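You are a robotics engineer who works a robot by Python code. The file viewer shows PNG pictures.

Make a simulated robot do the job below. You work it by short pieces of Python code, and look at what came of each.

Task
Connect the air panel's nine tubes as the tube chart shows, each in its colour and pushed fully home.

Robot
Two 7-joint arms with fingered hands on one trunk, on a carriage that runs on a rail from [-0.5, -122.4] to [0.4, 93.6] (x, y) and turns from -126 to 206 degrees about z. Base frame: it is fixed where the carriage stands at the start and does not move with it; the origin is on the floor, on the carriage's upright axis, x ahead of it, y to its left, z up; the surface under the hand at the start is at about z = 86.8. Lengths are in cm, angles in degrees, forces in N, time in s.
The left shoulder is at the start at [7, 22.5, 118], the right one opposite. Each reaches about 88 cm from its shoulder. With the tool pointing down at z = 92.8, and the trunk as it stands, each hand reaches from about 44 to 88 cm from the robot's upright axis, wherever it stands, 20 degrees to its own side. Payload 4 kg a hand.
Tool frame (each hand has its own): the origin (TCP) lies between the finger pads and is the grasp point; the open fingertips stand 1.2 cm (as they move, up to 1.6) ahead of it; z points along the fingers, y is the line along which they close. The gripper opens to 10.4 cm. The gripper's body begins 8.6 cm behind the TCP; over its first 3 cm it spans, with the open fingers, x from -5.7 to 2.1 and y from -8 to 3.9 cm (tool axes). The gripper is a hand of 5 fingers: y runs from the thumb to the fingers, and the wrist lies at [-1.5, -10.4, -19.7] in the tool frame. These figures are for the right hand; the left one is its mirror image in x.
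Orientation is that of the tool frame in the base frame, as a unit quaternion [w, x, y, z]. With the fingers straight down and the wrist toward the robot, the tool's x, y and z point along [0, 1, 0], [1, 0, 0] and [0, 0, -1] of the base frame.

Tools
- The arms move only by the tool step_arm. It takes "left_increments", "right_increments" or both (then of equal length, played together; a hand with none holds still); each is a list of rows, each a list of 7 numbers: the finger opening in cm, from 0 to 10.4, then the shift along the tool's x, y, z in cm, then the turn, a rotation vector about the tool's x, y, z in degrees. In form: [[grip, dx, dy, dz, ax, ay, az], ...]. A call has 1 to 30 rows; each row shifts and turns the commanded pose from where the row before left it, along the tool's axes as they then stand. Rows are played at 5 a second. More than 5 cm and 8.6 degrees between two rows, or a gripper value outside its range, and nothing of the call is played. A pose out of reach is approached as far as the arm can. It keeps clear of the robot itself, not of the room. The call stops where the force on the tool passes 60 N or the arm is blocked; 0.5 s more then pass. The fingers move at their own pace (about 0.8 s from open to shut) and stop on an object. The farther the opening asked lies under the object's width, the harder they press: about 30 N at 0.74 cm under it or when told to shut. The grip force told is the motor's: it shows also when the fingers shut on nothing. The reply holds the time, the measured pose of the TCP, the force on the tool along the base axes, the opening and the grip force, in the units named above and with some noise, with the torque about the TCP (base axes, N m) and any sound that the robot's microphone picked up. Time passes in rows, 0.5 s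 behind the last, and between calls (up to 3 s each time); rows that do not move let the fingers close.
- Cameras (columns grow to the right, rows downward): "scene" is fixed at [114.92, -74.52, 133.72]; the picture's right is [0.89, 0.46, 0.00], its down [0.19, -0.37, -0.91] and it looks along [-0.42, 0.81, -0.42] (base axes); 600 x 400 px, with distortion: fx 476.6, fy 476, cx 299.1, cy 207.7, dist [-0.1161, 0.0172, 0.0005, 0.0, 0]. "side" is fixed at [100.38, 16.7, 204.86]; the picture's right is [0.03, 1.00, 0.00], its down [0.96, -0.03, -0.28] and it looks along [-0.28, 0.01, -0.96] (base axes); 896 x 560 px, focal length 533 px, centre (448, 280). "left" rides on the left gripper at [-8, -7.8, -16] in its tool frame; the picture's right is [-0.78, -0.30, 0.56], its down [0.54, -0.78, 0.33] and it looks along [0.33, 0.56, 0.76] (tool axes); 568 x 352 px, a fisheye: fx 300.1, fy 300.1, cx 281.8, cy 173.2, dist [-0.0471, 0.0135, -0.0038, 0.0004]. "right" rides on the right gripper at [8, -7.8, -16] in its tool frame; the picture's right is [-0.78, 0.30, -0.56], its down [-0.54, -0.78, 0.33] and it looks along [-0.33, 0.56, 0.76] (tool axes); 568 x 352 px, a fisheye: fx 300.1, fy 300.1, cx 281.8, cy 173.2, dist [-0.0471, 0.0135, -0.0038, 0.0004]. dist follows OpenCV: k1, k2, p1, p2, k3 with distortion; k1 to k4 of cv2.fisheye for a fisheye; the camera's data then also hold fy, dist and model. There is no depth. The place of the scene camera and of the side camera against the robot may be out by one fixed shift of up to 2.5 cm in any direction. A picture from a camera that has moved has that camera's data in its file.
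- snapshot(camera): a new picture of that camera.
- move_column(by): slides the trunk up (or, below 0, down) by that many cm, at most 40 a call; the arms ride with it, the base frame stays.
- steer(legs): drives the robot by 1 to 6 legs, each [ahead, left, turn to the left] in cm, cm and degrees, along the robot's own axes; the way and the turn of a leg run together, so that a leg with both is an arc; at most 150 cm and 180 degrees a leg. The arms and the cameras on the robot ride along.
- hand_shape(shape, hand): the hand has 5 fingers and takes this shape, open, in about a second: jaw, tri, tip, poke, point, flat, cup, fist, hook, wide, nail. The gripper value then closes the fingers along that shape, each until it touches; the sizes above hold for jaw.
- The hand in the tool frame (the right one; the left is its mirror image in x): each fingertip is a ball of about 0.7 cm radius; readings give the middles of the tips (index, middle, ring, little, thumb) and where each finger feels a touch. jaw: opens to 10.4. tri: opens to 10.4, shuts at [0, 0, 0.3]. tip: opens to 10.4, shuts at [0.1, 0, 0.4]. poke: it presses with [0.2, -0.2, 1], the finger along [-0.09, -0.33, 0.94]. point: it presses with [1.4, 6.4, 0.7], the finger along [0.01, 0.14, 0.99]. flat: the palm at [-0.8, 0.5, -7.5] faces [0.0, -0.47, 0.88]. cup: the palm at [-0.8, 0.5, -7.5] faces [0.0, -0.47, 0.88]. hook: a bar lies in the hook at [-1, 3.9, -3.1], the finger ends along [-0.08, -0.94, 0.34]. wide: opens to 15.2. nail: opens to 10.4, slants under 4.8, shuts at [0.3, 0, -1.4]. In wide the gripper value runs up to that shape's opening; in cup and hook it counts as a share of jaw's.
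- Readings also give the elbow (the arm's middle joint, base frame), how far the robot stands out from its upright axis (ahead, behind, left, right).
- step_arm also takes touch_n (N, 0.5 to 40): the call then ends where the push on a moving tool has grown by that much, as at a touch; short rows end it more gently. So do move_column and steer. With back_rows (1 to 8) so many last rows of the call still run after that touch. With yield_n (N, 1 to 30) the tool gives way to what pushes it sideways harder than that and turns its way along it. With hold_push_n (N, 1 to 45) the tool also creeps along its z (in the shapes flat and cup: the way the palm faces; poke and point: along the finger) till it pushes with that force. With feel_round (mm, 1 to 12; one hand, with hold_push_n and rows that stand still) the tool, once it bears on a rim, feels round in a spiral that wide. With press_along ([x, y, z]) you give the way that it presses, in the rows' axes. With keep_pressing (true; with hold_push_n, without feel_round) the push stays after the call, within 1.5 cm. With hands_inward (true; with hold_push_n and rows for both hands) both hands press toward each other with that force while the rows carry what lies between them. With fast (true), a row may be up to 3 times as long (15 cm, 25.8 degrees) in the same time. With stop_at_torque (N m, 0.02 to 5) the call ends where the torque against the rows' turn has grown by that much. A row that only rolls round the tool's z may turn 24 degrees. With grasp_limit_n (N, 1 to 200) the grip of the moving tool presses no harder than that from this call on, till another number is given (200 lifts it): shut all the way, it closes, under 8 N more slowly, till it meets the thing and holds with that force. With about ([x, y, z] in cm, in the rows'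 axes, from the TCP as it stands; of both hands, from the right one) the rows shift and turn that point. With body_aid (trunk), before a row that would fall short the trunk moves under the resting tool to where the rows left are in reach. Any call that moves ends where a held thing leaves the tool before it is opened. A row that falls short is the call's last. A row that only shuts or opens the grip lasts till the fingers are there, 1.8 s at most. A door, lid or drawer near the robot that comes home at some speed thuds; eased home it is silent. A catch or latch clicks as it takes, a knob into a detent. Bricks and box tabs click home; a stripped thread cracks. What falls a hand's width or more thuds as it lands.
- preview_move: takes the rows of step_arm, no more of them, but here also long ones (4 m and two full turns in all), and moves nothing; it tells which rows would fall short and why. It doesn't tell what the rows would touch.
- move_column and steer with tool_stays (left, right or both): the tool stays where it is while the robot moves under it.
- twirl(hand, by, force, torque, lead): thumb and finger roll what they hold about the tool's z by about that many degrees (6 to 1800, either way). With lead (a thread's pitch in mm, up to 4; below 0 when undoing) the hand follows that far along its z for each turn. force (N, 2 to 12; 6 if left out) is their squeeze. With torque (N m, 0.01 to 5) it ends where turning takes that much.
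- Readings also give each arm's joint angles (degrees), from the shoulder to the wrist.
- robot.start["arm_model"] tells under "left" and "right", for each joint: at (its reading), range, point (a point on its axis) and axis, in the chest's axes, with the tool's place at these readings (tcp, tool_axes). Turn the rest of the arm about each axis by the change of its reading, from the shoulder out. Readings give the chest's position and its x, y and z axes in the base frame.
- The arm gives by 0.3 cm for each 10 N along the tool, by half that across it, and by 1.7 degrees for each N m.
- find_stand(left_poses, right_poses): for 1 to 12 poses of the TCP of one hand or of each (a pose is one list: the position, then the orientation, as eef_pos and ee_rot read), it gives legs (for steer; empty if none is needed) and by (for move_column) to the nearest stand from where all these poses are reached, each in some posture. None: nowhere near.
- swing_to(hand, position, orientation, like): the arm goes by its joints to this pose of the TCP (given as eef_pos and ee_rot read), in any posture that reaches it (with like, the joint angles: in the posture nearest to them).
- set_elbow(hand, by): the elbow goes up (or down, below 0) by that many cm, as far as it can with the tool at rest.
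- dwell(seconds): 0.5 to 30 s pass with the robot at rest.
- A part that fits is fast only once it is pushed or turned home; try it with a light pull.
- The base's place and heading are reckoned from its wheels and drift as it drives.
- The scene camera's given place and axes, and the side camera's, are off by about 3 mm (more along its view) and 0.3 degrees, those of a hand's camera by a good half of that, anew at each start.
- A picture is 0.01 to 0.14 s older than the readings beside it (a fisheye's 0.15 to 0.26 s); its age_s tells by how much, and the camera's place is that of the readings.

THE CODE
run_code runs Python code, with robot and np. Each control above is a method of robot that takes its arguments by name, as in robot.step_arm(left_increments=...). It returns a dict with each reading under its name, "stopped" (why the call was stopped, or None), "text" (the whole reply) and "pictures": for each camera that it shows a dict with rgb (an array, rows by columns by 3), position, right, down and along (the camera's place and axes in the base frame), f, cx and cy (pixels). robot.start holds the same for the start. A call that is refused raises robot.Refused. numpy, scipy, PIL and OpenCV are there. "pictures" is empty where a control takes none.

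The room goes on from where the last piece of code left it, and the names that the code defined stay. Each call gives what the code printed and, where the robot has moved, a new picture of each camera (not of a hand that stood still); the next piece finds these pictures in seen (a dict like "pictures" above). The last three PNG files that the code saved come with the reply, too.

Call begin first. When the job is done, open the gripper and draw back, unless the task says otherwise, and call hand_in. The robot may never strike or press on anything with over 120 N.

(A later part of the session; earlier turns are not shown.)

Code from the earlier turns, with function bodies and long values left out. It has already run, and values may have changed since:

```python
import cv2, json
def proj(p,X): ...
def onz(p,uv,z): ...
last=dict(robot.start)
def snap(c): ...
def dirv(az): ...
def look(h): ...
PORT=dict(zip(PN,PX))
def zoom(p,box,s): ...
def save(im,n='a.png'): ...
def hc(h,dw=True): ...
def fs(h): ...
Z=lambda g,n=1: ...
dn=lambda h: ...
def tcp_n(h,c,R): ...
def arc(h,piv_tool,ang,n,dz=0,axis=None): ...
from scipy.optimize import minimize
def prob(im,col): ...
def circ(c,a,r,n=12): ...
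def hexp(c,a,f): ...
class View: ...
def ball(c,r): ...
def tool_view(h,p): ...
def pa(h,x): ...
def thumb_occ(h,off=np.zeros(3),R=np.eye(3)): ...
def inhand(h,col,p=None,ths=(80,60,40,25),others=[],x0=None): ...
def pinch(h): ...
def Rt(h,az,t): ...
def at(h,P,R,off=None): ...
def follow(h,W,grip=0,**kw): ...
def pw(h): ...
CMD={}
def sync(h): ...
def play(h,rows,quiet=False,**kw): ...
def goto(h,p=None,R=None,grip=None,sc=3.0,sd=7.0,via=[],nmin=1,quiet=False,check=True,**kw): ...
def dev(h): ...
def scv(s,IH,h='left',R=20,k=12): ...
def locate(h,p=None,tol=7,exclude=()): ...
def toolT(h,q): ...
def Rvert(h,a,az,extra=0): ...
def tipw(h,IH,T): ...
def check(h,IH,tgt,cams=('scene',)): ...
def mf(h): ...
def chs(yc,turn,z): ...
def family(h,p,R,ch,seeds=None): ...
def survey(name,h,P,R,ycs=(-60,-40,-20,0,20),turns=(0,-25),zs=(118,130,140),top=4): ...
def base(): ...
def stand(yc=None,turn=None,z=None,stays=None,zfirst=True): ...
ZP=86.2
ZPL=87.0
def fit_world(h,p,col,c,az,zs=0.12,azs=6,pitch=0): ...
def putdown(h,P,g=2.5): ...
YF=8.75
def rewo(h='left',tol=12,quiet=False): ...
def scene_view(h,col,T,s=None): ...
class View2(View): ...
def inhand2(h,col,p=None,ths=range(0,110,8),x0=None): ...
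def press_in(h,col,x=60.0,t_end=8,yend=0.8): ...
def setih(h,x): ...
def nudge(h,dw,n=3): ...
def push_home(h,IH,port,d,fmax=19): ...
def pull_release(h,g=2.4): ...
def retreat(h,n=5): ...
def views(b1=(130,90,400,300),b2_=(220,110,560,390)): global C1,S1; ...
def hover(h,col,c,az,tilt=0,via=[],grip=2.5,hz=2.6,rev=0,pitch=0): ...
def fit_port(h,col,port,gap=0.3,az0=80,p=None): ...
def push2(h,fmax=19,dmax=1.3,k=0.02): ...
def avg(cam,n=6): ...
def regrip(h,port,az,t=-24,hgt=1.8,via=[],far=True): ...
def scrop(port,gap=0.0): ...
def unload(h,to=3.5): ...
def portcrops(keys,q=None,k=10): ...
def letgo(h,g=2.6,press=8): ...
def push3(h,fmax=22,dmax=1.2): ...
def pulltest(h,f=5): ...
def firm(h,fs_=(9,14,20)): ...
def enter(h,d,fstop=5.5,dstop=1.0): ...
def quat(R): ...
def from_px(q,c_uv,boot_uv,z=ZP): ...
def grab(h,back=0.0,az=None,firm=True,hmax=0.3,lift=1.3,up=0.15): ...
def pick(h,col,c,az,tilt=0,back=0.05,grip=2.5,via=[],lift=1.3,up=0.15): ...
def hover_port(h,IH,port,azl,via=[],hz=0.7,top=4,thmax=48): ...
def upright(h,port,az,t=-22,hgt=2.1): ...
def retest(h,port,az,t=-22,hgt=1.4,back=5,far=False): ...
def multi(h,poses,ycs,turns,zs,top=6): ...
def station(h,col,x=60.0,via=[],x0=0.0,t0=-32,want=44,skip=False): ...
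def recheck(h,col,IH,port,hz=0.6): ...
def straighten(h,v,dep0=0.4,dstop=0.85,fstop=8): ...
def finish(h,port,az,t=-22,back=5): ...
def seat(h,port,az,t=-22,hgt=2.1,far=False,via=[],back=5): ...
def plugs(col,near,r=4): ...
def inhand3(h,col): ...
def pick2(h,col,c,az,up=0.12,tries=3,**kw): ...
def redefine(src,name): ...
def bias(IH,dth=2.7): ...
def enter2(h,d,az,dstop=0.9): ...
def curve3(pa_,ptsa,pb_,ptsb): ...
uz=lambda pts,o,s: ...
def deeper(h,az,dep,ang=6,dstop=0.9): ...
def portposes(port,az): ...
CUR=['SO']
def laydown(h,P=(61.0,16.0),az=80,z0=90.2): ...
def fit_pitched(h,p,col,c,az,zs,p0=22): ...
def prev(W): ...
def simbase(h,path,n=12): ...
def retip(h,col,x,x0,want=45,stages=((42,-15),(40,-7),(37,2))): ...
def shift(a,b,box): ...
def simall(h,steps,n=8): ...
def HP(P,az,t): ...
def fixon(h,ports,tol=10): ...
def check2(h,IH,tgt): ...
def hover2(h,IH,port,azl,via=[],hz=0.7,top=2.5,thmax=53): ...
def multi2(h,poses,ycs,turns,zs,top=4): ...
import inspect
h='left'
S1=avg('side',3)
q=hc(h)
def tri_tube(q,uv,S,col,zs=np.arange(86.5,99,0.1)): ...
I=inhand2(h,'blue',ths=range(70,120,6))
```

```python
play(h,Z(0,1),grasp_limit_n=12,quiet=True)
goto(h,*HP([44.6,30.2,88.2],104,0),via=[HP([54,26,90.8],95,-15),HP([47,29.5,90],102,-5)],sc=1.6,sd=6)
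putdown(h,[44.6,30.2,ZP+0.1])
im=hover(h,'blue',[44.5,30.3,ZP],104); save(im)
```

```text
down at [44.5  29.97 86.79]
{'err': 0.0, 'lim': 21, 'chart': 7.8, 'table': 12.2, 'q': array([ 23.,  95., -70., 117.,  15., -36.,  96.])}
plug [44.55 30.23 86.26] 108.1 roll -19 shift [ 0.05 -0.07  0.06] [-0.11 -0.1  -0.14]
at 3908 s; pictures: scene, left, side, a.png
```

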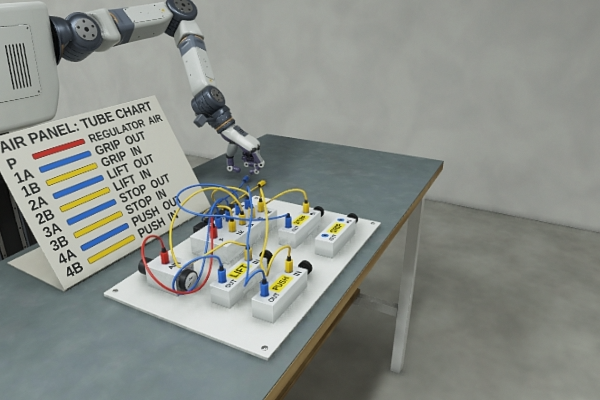

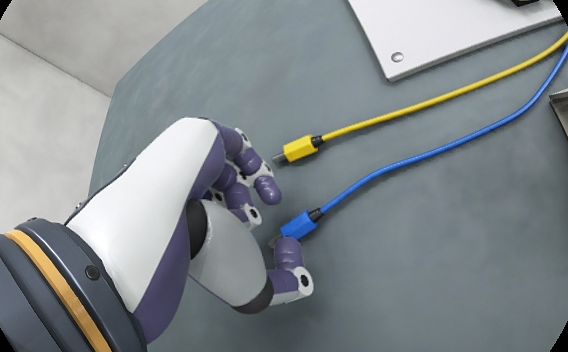

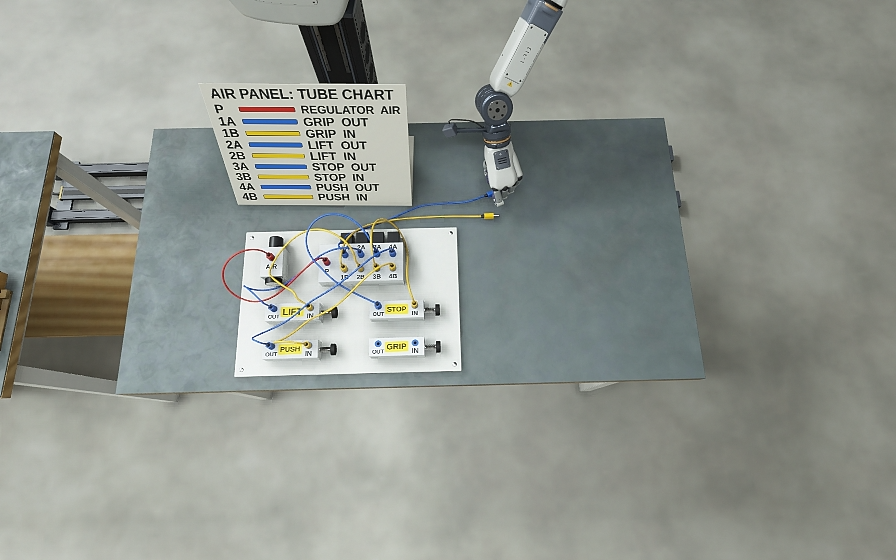

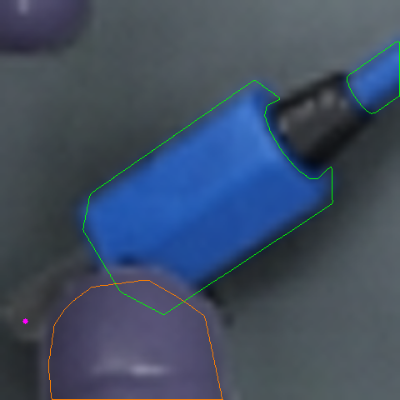

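```python
src=inspect.getsource(grab).replace("u=up if both else max(0,up-0.08)","u=up if both else max(0,up-UD[0])")
UD=[0.02]; redefine(src,'grab')
im=grab(h,back=0.04,up=0.12); I=inhand2(h,'blue',ths=range(70,120,6)); print(I['x'],last[h+'_grip_width'],last.get(h+'_touch'),last['left_fingertips'][0])
save(np.hstack([im,cv2.resize(I['img'],(440,440))]))
```

```text
pressed [44.63 30.21 86.39] [[-0.63, 1.46, -0.69], None, None, None, None]
shut up 0.08 0.95 [[-0.33, 0.58, -1.31], None, None, None, [-0.28, -0.96, -1.28]]
 w [0.6, 0.48, 0.42] [[-0.14, 0.45, -0.89], None, None, None, [-0.18, -0.94, -1.01]]
[ -0.1   -0.32  -0.   102.61  -3.35  16.15] 0.42 [[-0.09, 0.41, -0.93], None, None, None, [-0.16, -0.89, -0.96]] [-0.34, 0.79, -1.36]
at 3925 s; pictures: scene, left, side, a.png
```

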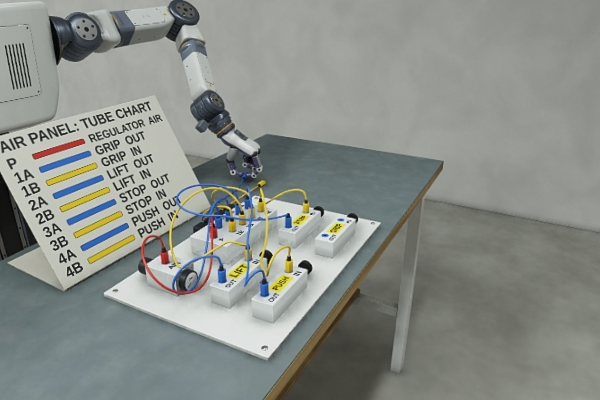

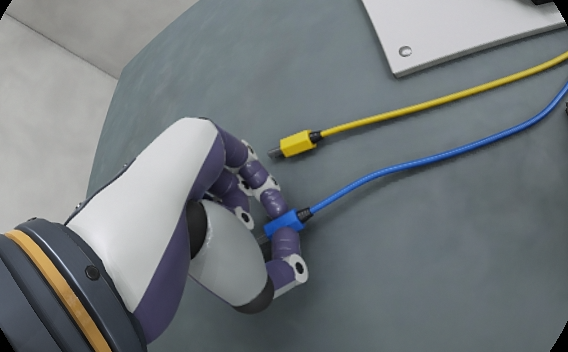

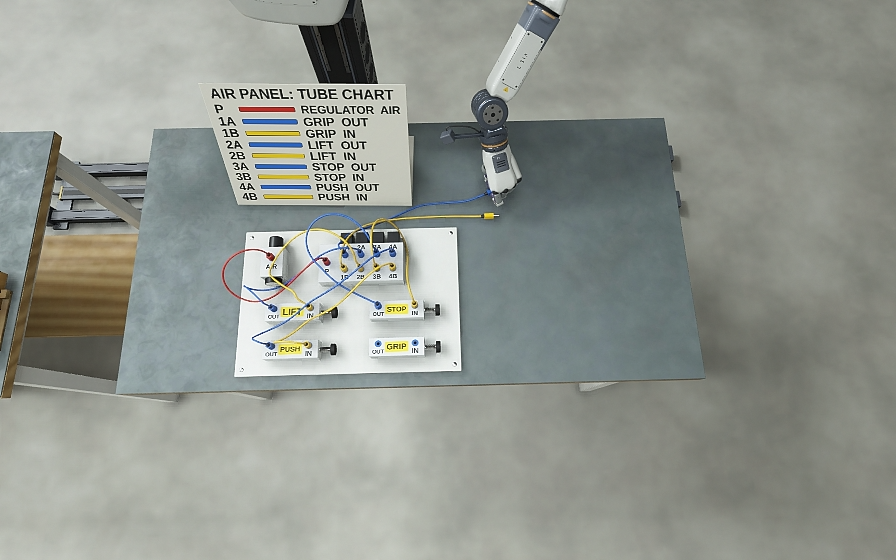

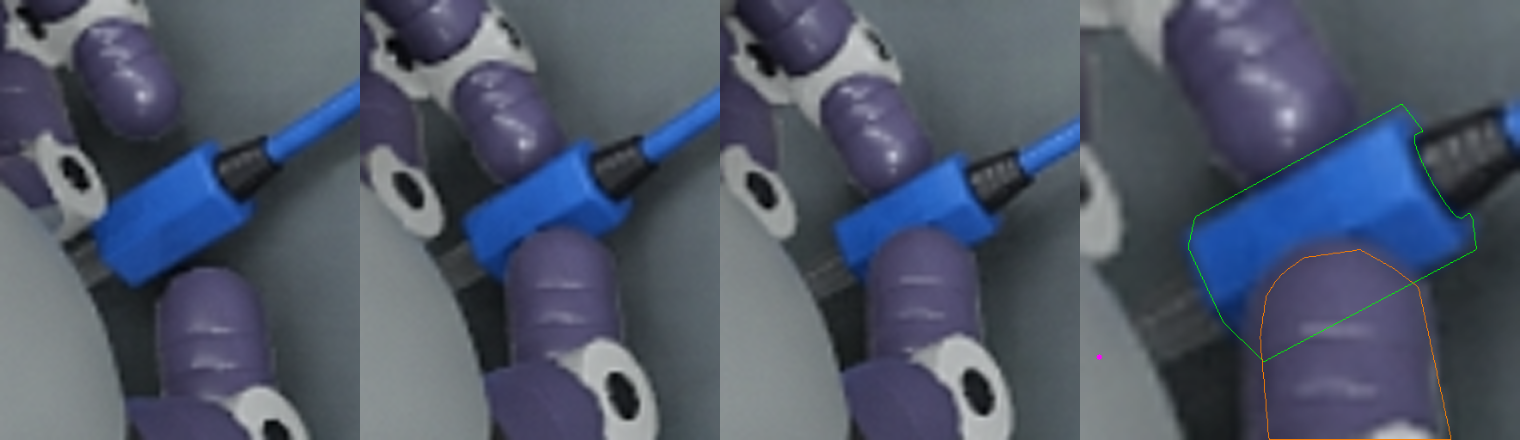

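```python
def reseat(h,zs=ZP,push=5,g=3):
    p,R=CMD[h]; P=pw(h)
    play(h,Z(0,2),grasp_limit_n=8,quiet=True)
    goto(h,p+[0,0,zs-0.2-P[2]],sc=0.15,touch_n=2,quiet=True); print(' down',pw(h),last[h+'_grip_width'],last.get(h+'_touch'))
    play(h,Z(0,8),hold_push_n=push,press_along=dn(h),grasp_limit_n=g,quiet=True); print(' pressed',pw(h),last[h+'_grip_width'],last.get(h+'_touch'))
    im=zoom(snap(h),(235,170,325,280),4)
    play(h,Z(0,5),hold_push_n=push,press_along=dn(h),grasp_limit_n=9,quiet=True); print(' 9N',pw(h),last[h+'_grip_width'],last.get(h+'_touch'))
    play(h,Z(0,5),hold_push_n=push,press_along=dn(h),grasp_limit_n=14,quiet=True); print(' 14N',pw(h),last[h+'_grip_width'],last.get(h+'_touch'))
    goto(h,CMD[h][0]+[0,0,1.3],sc=0.7)
    play(h,Z(0,8),grasp_limit_n=17,quiet=True); print(' up',last[h+'_grip_width'],last.get(h+'_touch'),last['left_fingertips'][0])
    return im
im=reseat(h); I=inhand2(h,'blue',ths=range(70,120,6)); print(I['x']); save(np.hstack([im,cv2.resize(I['img'],(440,440))]))
```

```text
down [44.37 30.22 86.97] 0.47 [[-0.15, 0.4, -0.88], None, None, None, [-0.25, -0.98, -1.09]]
 pressed [44.36 30.35 86.63] 0.63 [[-0.3, 0.39, -0.95], None, None, None, [-0.2, -0.85, -1.19]]
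 9N [44.37 30.33 86.62] 0.62 [[-0.05, 0.4, -0.89], None, None, None, [-0.18, -0.81, -0.97]]
 14N [44.29 30.07 86.67] 0.5 [[-0.88, 0.3, -1.02], None, None, None, [-0.49, -0.87, -0.89]]
 up 0.4 [[-0.5, 0.46, -0.9], None, None, None, [-0.28, -0.92, -0.83]] [-0.47, 0.85, -1.26]
[ -0.12  -0.39   0.02 101.25  -4.51  20.28]
at 3935 s; pictures: scene, side, a.png
```

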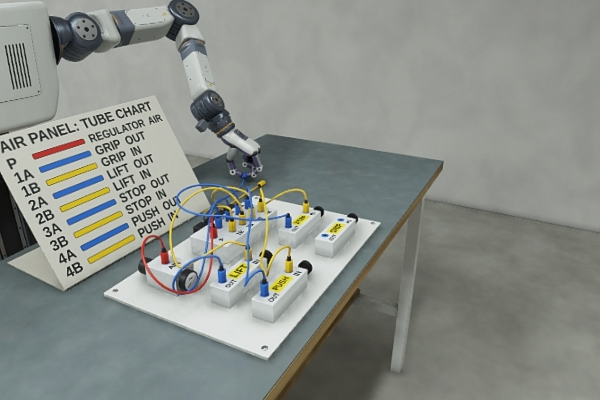

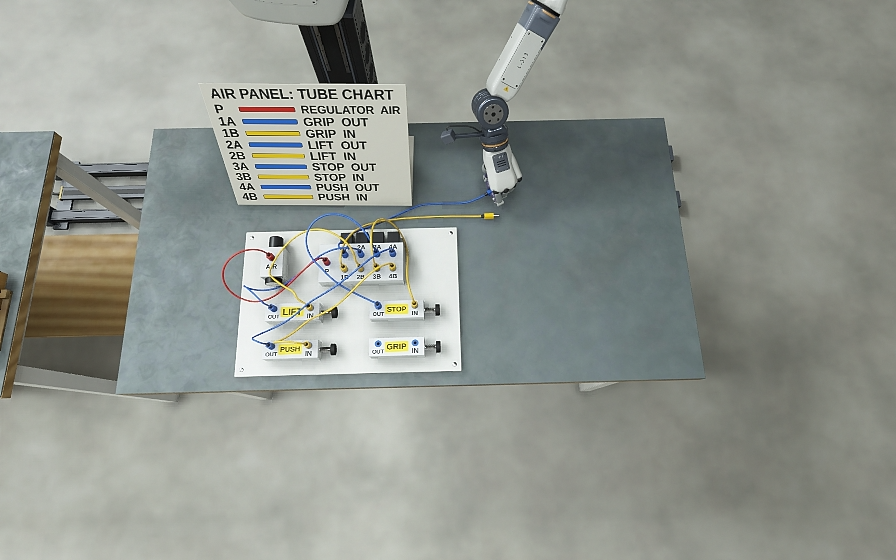

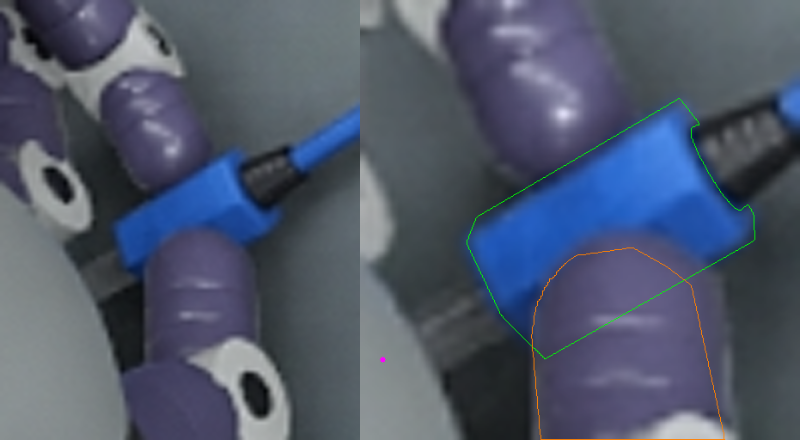

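```python
putdown(h,[44.4,30.2,ZP+0.2])
src=inspect.getsource(grab).replace("hold_push_n=3","hold_push_n=PN_[0]"); PN_=[5]; redefine(src,'grab')
im0=hover(h,'blue',[44.5,30.3,ZP],107)
im=grab(h,back=0.04,up=0.0); I=inhand2(h,'blue',ths=range(70,120,6)); print(I['x'],last[h+'_grip_width'],last.get(h+'_touch'),last['left_fingertips'])
save(np.hstack([cv2.resize(im0,(440,440)),im,cv2.resize(I['img'],(440,440))]))
```

```text
down at [44.21 29.99 86.81]
{'err': 0.0, 'lim': 20, 'chart': 7.5, 'table': 12.2, 'q': array([ 23.,  95., -69., 117.,  15., -39.,  98.])}
plug [44.29 30.11 86.27] 112.7 roll -16 shift [-0.21 -0.19  0.07] [-0.18  0.02  0.24]
pressed [44.35 30.08 86.38] both
shut up -0.11 1.03 [[-0.56, 0.95, -1.02], None, None, None, [-0.23, -0.76, -1.6]]
 w [0.79, 0.68, 0.67] [[-0.36, 0.55, -1.36], None, None, None, [-0.23, -0.83, -1.63]]
[ 0.17  0.16  0.11 98.85 -1.28 -3.34] 0.67 [[-0.37, 0.45, -1.44], None, None, None, [-0.36, -0.82, -1.56]] [[-0.48, 0.9, -1.42], [0.78, -0.14, -5.89], [2.42, -0.44, -6.6], [3.7, -0.55, -7.07], [-0.23, -1.39, -1.48]]
at 3955 s; pictures: scene, left, side, a.png
```

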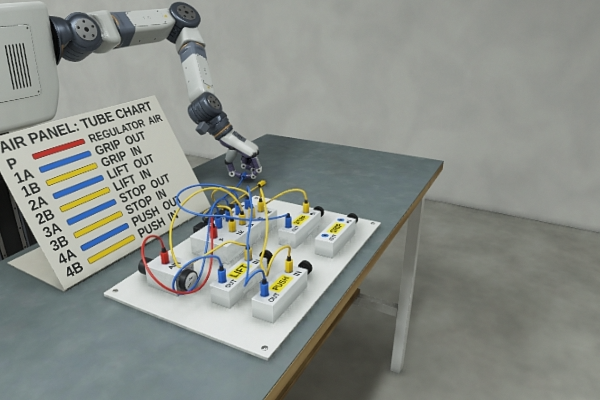

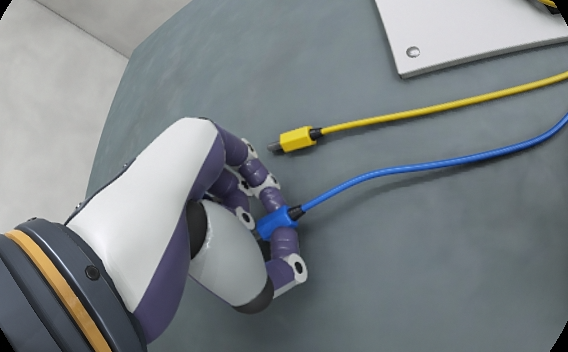

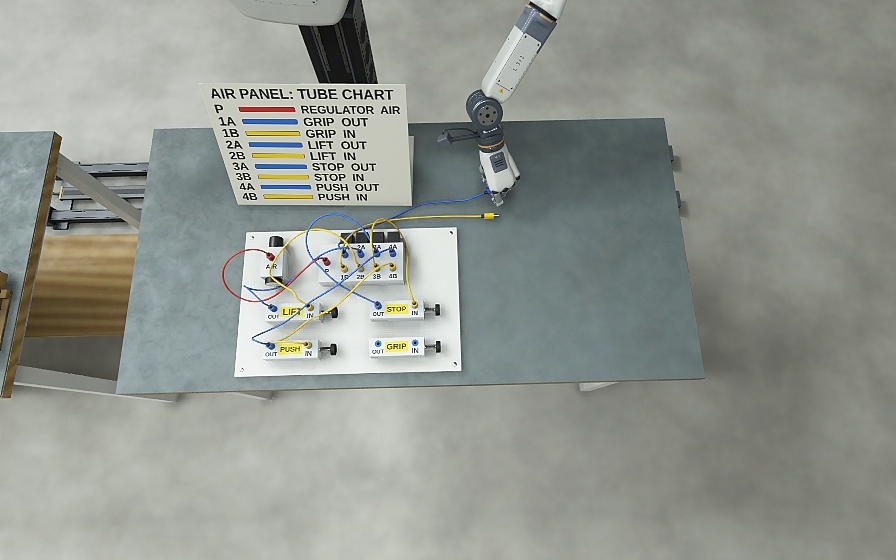

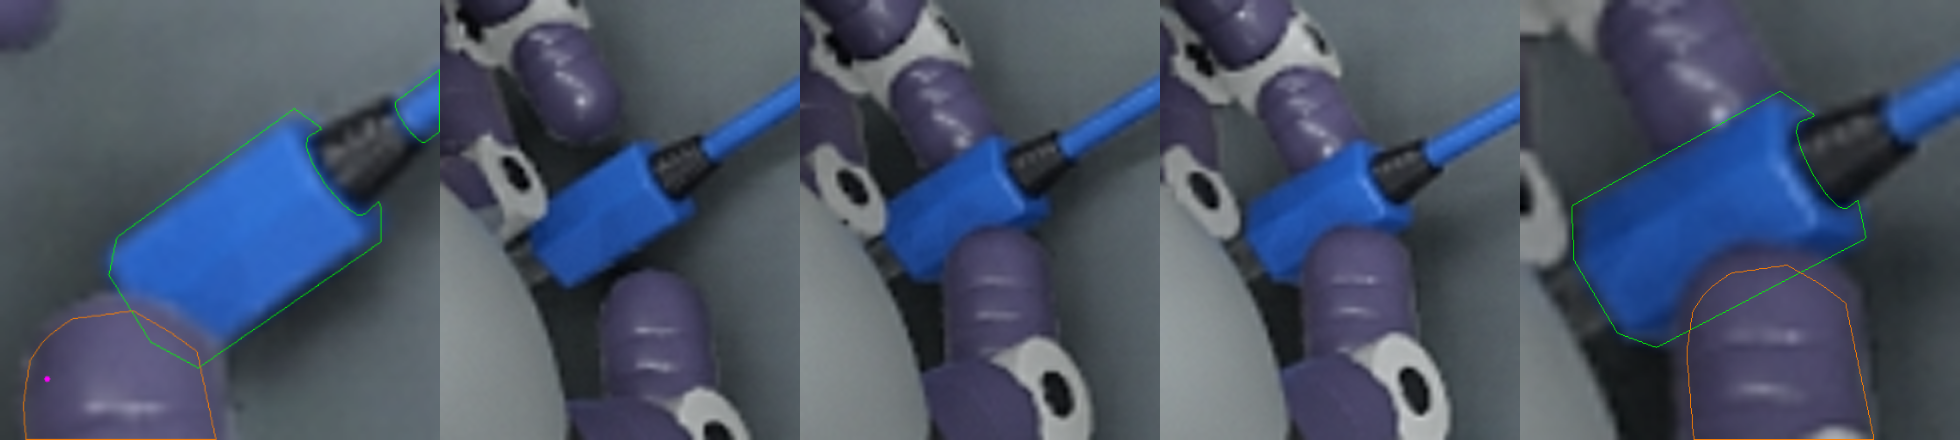

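```python
play(h,Z(0,1),grasp_limit_n=15,quiet=True)
goto(h,*HP([59.4,YF+5,91.8],90,-32),via=[HP([47,29.5,90],104,-5),HP([54,26,90.5],95,-15)],sc=1.6,sd=6)
I=inhand2(h,'blue',ths=range(70,120,6)); print(I['x'],last[h+'_grip_width'],last.get(h+'_touch'),last['left_fingertips'][0])
t_=last.get(h+'_touch'); cz=(t_[0][2]+t_[4][2])/2
if -1.65<cz<-1.2 and last[h+'_grip_width']>0.5:
    IH=station(h,'blue',x=59.4,x0=float(I['x'][0]),want=43,low=True); print(last['left_fingertips'][0])
else: save(I['img'])
```

```text
[  0.3   -0.2    0.16 100.21  -2.52  -6.43] 0.67 [[-0.37, 0.53, -1.35], None, None, None, [-0.21, -0.81, -1.51]] [-0.48, 0.9, -1.42]
rewo: only 1
  arc [59.   10.18 89.61] [0.43, 2.04, 1.71] 0.66 [ 0.25 -0.05  0.16 76.91 -1.74  3.49]
  t-15 [58.96  9.96 89.49] [0.09, 2.4, 1.64] 0.66 [ 0.29  0.02  0.16 59.22 -1.98  5.67]
  t-7 [59.14 10.07 89.56] [-0.32, 2.78, 1.34] 0.66 [ 0.33  0.02  0.16 53.79  0.23  2.82]
  t2 [59.17  9.98 89.52] [-0.24, 2.17, 2.15] 0.65 [ 0.35  0.2   0.19 42.47  0.9   1.5 ]
 inhand [ 0.1  -0.07  0.23 39.85 12.58 14.82] [1.73 0.64 0.58] 0.48 [[-0.17, 0.57, -1.4], None, None, None, [0.2, -0.65, -1.58]]
[-0.34, 0.81, -1.39]
at 3978 s; pictures: scene, left, side, b.png
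```

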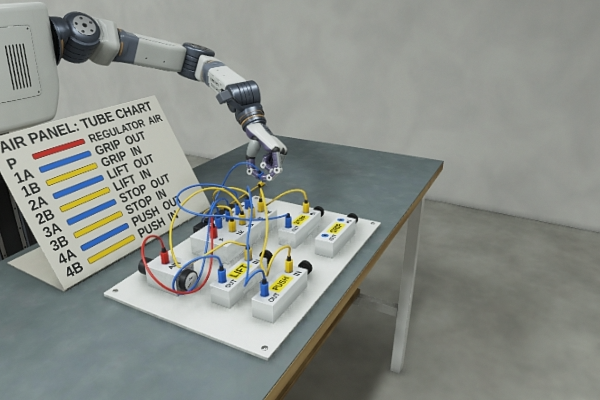

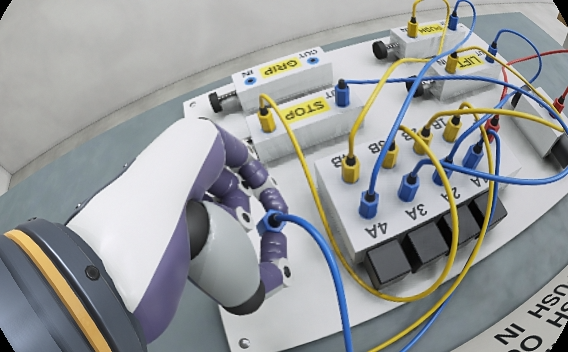

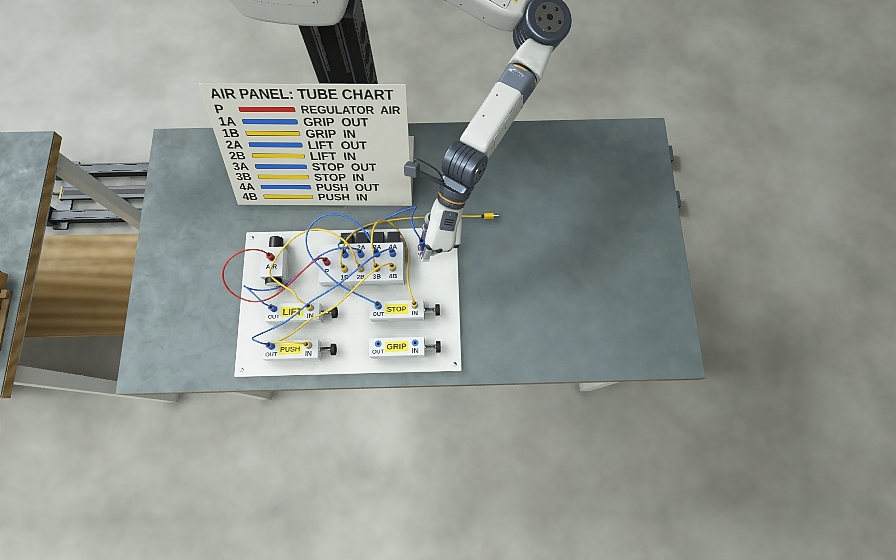

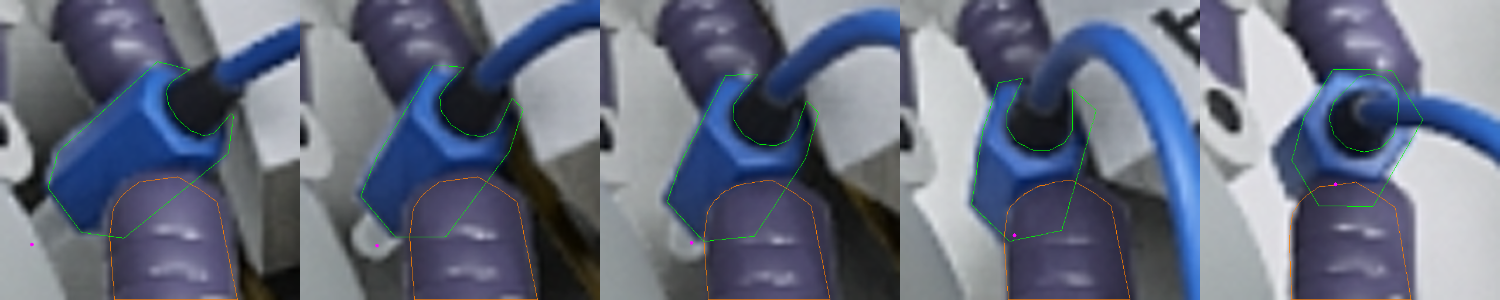

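```python
play(h,Z(0,3),grasp_limit_n=11,quiet=True); print(last[h+'_grip_width'],last.get(h+'_touch'),last['left_fingertips'])
def inhand4(h,col,p=None):
    p=p or look(h); tv=tool_view(h,p); m=pinch(h); v=View2(tv,col,m,occ=[thumb_occ(h)])
    def f(x): return v.cost(*pa(h,x))+1.5*(((x[2]-0.13)/0.1)**2+(x[4]/15)**2+(x[1]/0.4)**2+((x[0]-0.3)/0.4)**2+(x[5]/20)**2)
    g=sorted([(f([d,n,0.13,th,ps,0]),d,n,th,ps) for th in range(30,70,8) for d in(0,.4,.8) for n in(-.2,.1,.4) for ps in(-10,0,10,20)]); out=[]
    for _,d,n,th,ps in g[:2]:
        x=np.array([d,n,0.13,th,ps,0.])
        for it in range(2): r=minimize(f,x,method='Nelder-Mead',options=dict(initial_simplex=np.vstack([x,x+np.diag([.2,.12,.06,6,5,10])]),xatol=.02,fatol=.05,maxfev=350)); x=r.x
        out.append((r.fun,x))
    x=min(out,key=lambda o:o[0])[1]; I=setih(h,x); I['img']=v.show(*pa(h,x)); return I
IH=inhand4(h,'blue'); print(IH['x'],last[h+'_grip_width'])
save(np.hstack([cv2.resize(IH['img'],(512,512)),scv(avg('scene',3),IH),scv(avg('side',3),IH)]))
```

```text
0.45 [[-0.21, 0.58, -1.36], None, None, None, [0.15, -0.67, -1.49]] [[-0.27, 0.91, -1.32], [0.78, -0.14, -5.89], [2.42, -0.44, -6.6], [3.7, -0.55, -7.07], [0.31, -1.21, -1.56]]
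[  0.66  -0.14   0.3   34.58  22.44 -27.23] 0.42
at 3979 s; pictures: scene, side, a.png
```

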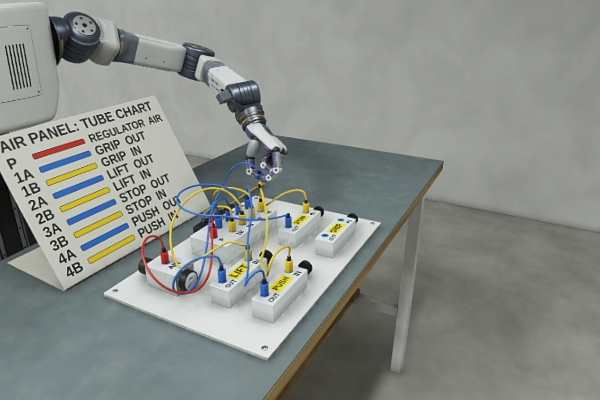

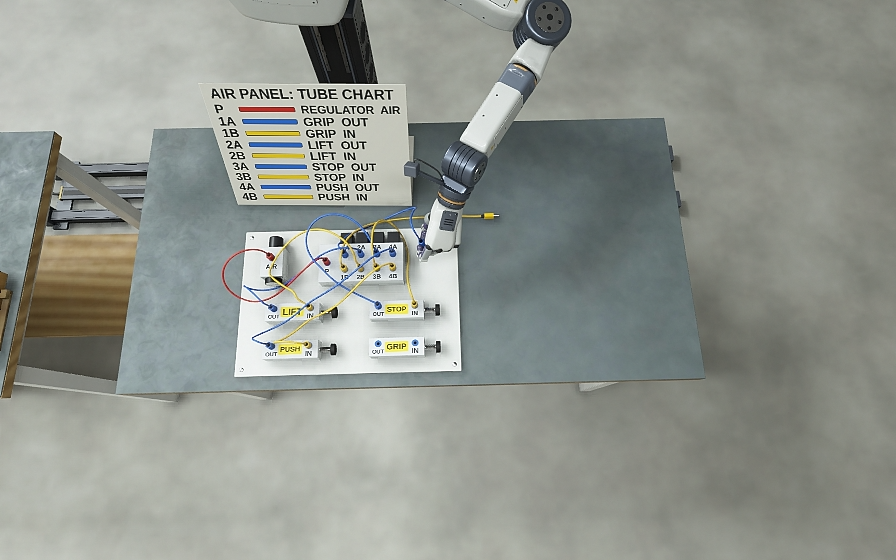

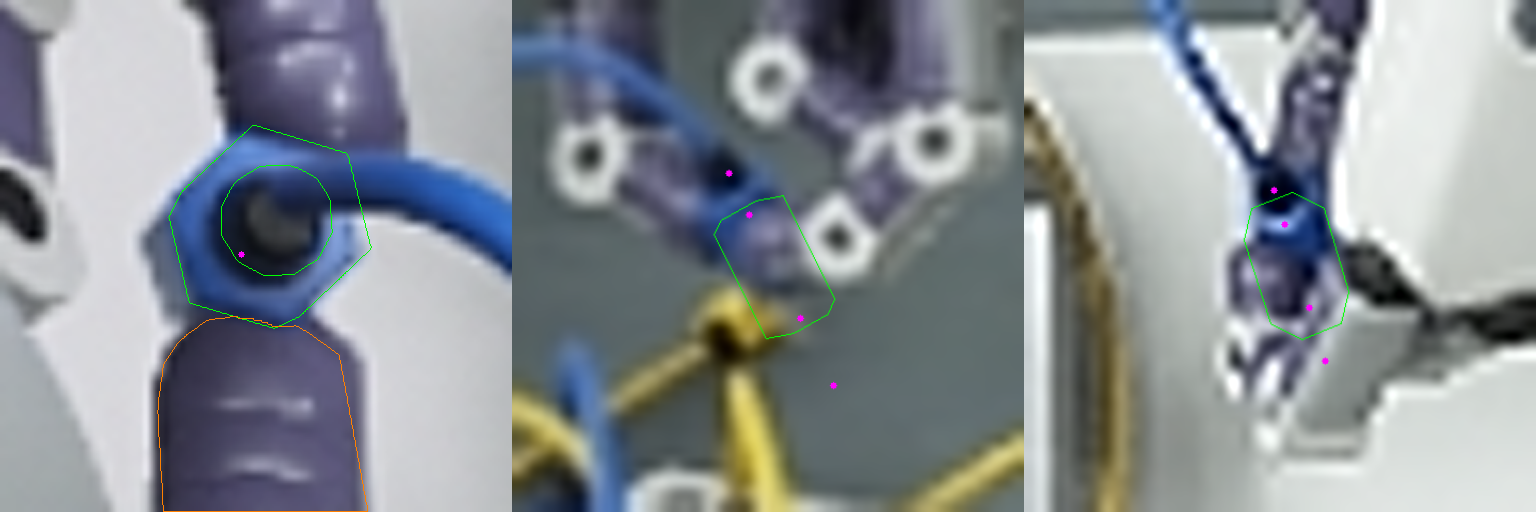

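```python
q=laydown(h,P=(60.0,16.5),az=85)
views((140,130,380,300),(290,150,520,330)); save(zoom(q,(200,100,460,320),4),'c.png')
```

```text
laid [59.57 16.59 87.63] 0.62
at 3990 s; pictures: scene, left, side, a.png, b.png, c.png
```

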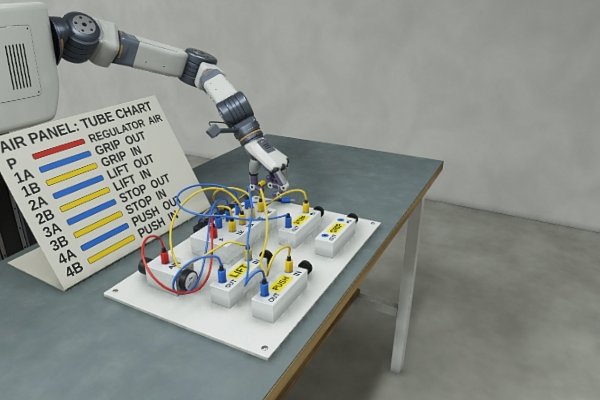

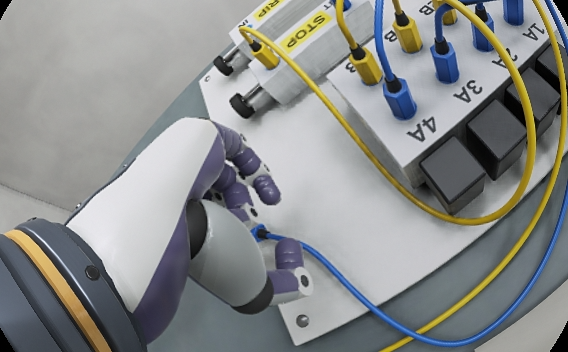

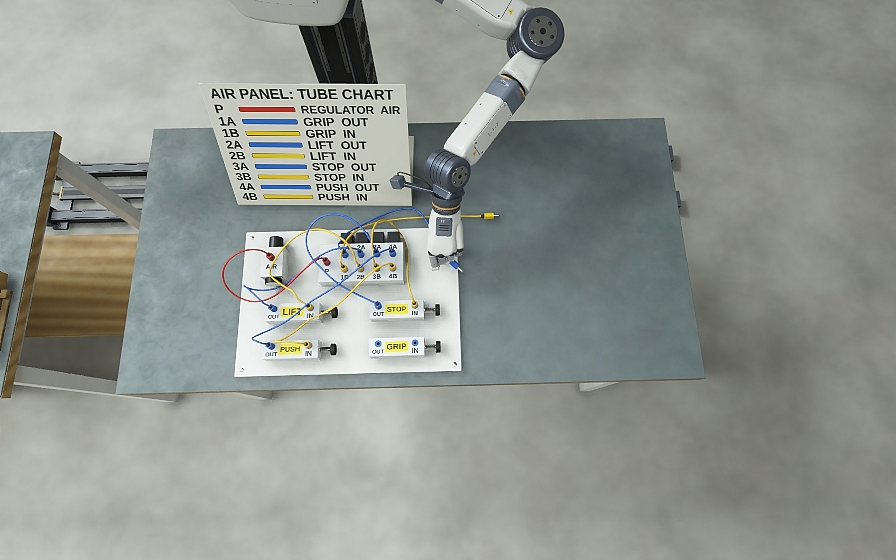

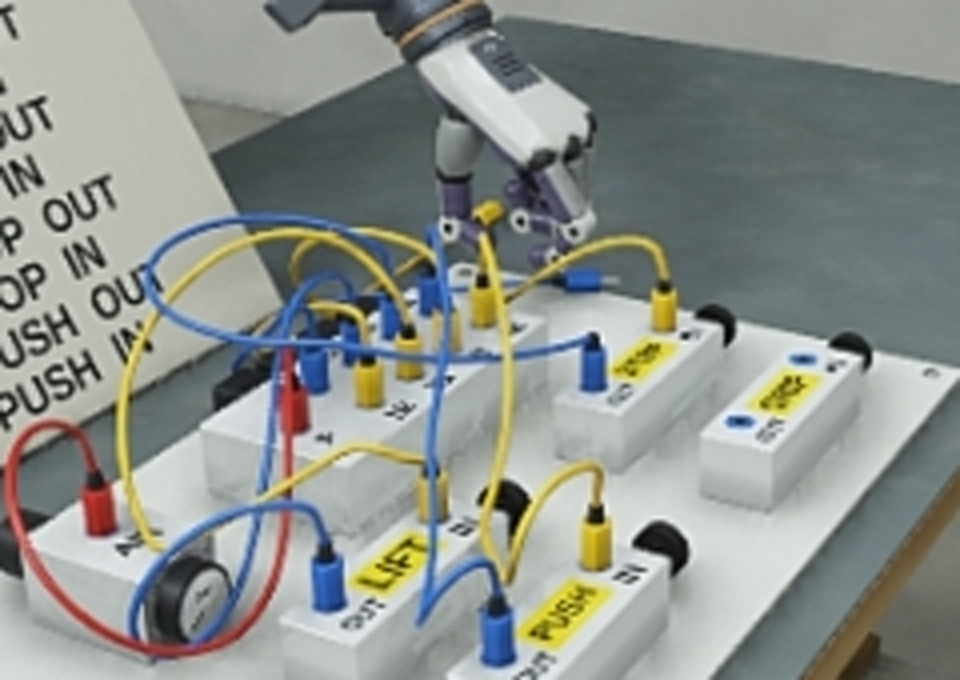

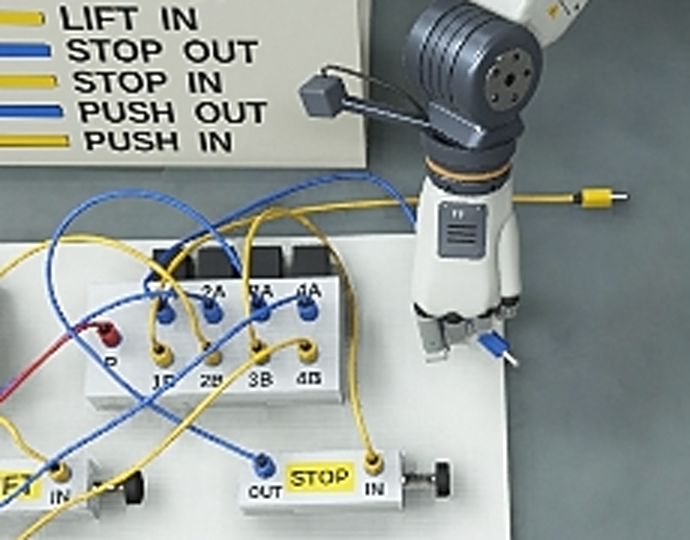

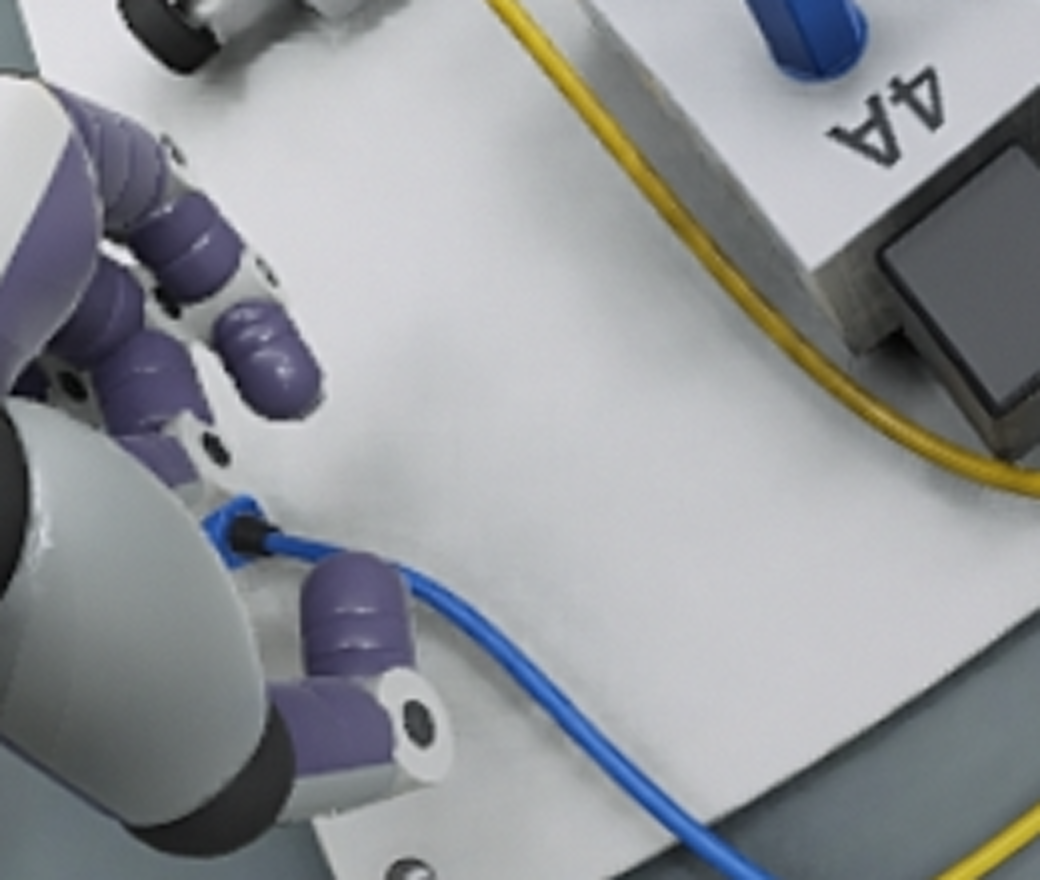

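```python
goto(h,*HP([61,19,97],60,0),sc=1.5)
S1=avg('side',3); pb=plugs('blue',[62.3,20.2])
rest=[HP([62.3,20.2,ZPL],45,0),HP([59.4,YF+5,91.8],90,-32),HP([59.4,YF+1.2,89.6],90,-32),HP([59.4,YF+1.2,89.6],90,5),HP([60.4,13,95.5],90,-25),HP([62,10,108],70,-35),HP([72,8,106],60,-40),HP(PORT['GO']+[0,0,6.5]+dirv(60)*4.2+dirv(150),60,-42),HP(PORT['GO']+[0,0,1.8],60,-45),HP(PORT['GO']+[0,0,1.2],60,-24)]
import re
for st in [(5,-33,124),(10,-35,124),(10,-38,122),(15,-38,122),(15,-42,122),(20,-40,122),(15,-36,120),(8,-38,126)]:
    mid=((st[0]-13)/2,(st[1]-8)/2,126)
    o=simall(h,[HP([66,24,100],50,0),mid,st]+rest,n=5)[3:]
    print(st,[re.sub(r' t.*','',x) for x in o]); print('     ',o[2].split('q')[1],o[3].split('q')[1],o[-2].split('q')[1])
```

```text
{'col': 'blue', 'c': array([62.26, 20.49, 86.25]), 'az': -98, 'q': np.float64(0.2), 'A': 48}
(5, -33, 124) ['e0.00 l37 c12.6', 'e0.00 l22 c12.4', 'e0.00 l23 c9.1', 'e0.00 l22 c6.8', 'e0.00 l19 c7.7', 'e0.00 l20 c13.8', 'e0.00 l34 c13.2', 'e0.00 l35 c9.4', 'e0.00 l31 c8.0', 'e0.00 l36 c8.4']
      [ 39  86 -76 120  11 -33 125] [ 51  71 -75 121  29 -80  90] [ 57  45 -52  33 123 -56 -22]
(10, -35, 124) ['e0.00 l34 c12.6', 'e0.00 l21 c12.5', 'e0.00 l21 c9.1', 'e0.00 l22 c6.8', 'e0.00 l18 c7.7', 'e0.00 l19 c15.4', 'e0.00 l32 c15.7', 'e0.00 l39 c12.5', 'e0.00 l34 c11.2', 'e0.00 l38 c11.5']
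      [ 30  80 -64 121  13 -40 122] [ 46  64 -67 119  28 -87  89] [ 54  43 -45  36 114 -54 -17]
(10, -38, 122) ['e0.00 l32 c12.6', 'e0.00 l18 c12.5', 'e0.00 l18 c9.1', 'e0.00 l19 c6.8', 'e0.00 l16 c7.7', 'e0.00 l16 c13.9', 'e0.00 l31 c13.9', 'e0.00 l40 c11.8', 'e0.00 l37 c10.9', 'e0.00 l41 c11.1']
      [ 46  87 -81 124  12 -40 128] [ 57  71 -79 123  33 -86  94] [ 56  53 -57  44 127 -49 -15]
(15, -38, 122) ['e0.00 l31 c12.6', 'e0.00 l18 c12.4', 'e0.00 l18 c9.1', 'e0.00 l21 c6.8', 'e0.00 l17 c7.7', 'e0.00 l17 c15.4', 'e0.00 l31 c17.5', 'e0.00 l44 c15.3', 'e0.00 l40 c14.2', 'e0.00 l43 c14.4']
      [ 32  78 -61 123  17 -48 120] [ 48  60 -66 118  30 -94  90] [ 54  45 -44  42 110 -51  -9]
(15, -42, 122) ['e0.00 l29 c12.6', 'e0.00 l16 c12.4', 'e0.00 l17 c9.1', 'e0.00 l19 c6.8', 'e0.00 l15 c7.7', 'e0.00 l15 c15.4', 'e0.00 l29 c16.0', 'e0.00 l43 c14.7', 'e0.00 l40 c13.8', 'e0.00 l45 c14.0']
      [ 43  85 -77 125  12 -46 130] [ 55  68 -76 121  33 -90  97] [ 53  54 -55  47 124 -46 -10]
(20, -40, 122) ['e0.00 l30 c12.6', 'e0.00 l19 c12.4', 'e0.00 l19 c9.1', 'e0.00 l17 c6.8', 'e0.00 l18 c7.7', 'e0.00 l18 c15.4', 'e0.00 l31 c20.7', 'e0.00 l44 c18.6', 'e0.00 l39 c17.3', 'e0.00 l42 c17.5']
      [ 29  70 -55 121  18 -55 116] [ 48  53 -63 114  28 -98  89] [ 54  41 -40  41 103 -50  -5]
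(15, -36, 120) ['e0.00 l31 c12.6', 'e0.00 l17 c12.4', 'e0.00 l18 c9.1', 'e0.00 l18 c6.8', 'e0.00 l17 c7.7', 'e0.00 l18 c15.4', 'e0.00 l32 c17.4', 'e0.00 l44 c15.3', 'e0.00 l40 c14.3', 'e0.00 l43 c14.5']
      [ 33  75 -57 124  22 -51 114] [ 50  57 -64 118  31 -97  87] [ 56  42 -42  42 105 -53  -6]
(8, -38, 126) ['e0.00 l35 c12.6', 'e0.00 l22 c12.4', 'e0.00 l22 c9.1', 'e0.00 l22 c6.8', 'e0.00 l18 c7.7', 'e0.00 l19 c14.9', 'e0.00 l31 c14.8', 'e0.00 l33 c11.8', 'e0.00 l30 c10.3', 'e0.00 l33 c10.7']
      [ 45  87 -87 120   1 -35 137] [ 56  72 -86 120  28 -79  98] [ 54  51 -59  37 134 -50 -24]
at 3991 s; pictures: scene, left, side
```

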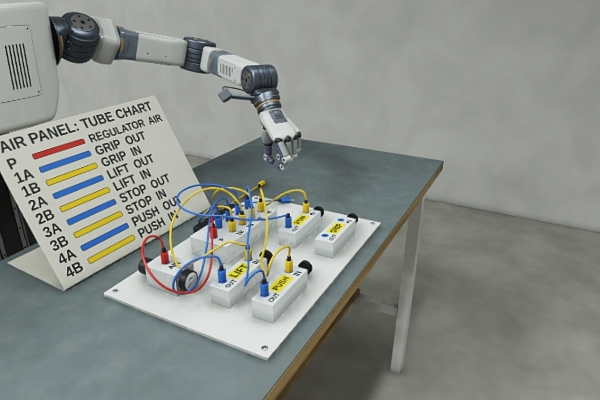

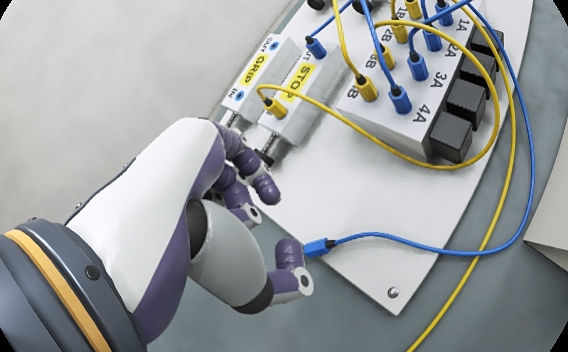

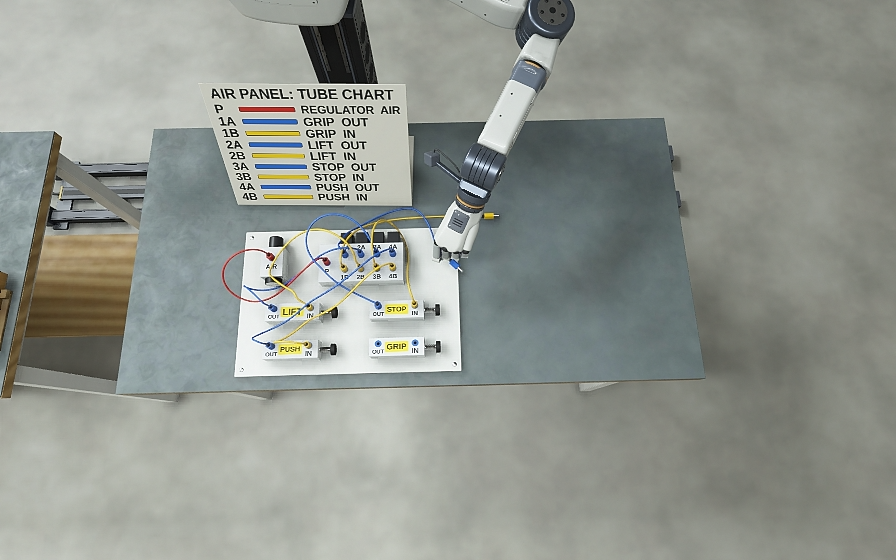

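```python
goto(h,*HP([68,22,100],50,0))
stand(-2,-20,125,stays='left'); stand(10,-35,124,stays='left'); print(last['left_joint angles'])
goto(h,*HP([63,17,96],55,0)); CUR[:]=[]; r=fixon(h,['GO','GI']); 
if r is not None: print(r[0])
im=hover(h,'blue',[62.45,20.35,ZPL],48); save(im)
```

```text
stand [  0.   -1.8 -20.1] [  0.02  -1.96 126.26] clear (15.6, 25.7) (29.4, 40.8) elbow [32.91, 44.69, 120.33]
stand [  0.     9.77 -35.6 ] [  0.05   9.71 124.11] clear (15.7, 25.6) (34.4, 42.7) elbow [38.71, 51.56, 126.16]
[30.6, 95.1, -44.2, 105.8, 82.7, -39.1, 12.5]
fixon ['GO'] d [0.03 0.05 0.02] res [0.01 0.01]
[0.03 0.05 0.02]
{'err': 0.0, 'lim': 28, 'chart': 12.5, 'table': 13.0, 'q': array([ 21.,  89., -54., 109.,  54., -25.,  34.])}
plug [62.74 20.62 87.04] 49.5 roll 0 shift [0.29 0.27 0.04] [-0.01  0.06 -0.03]
at 4008 s; pictures: scene, right, left, side, a.png
```

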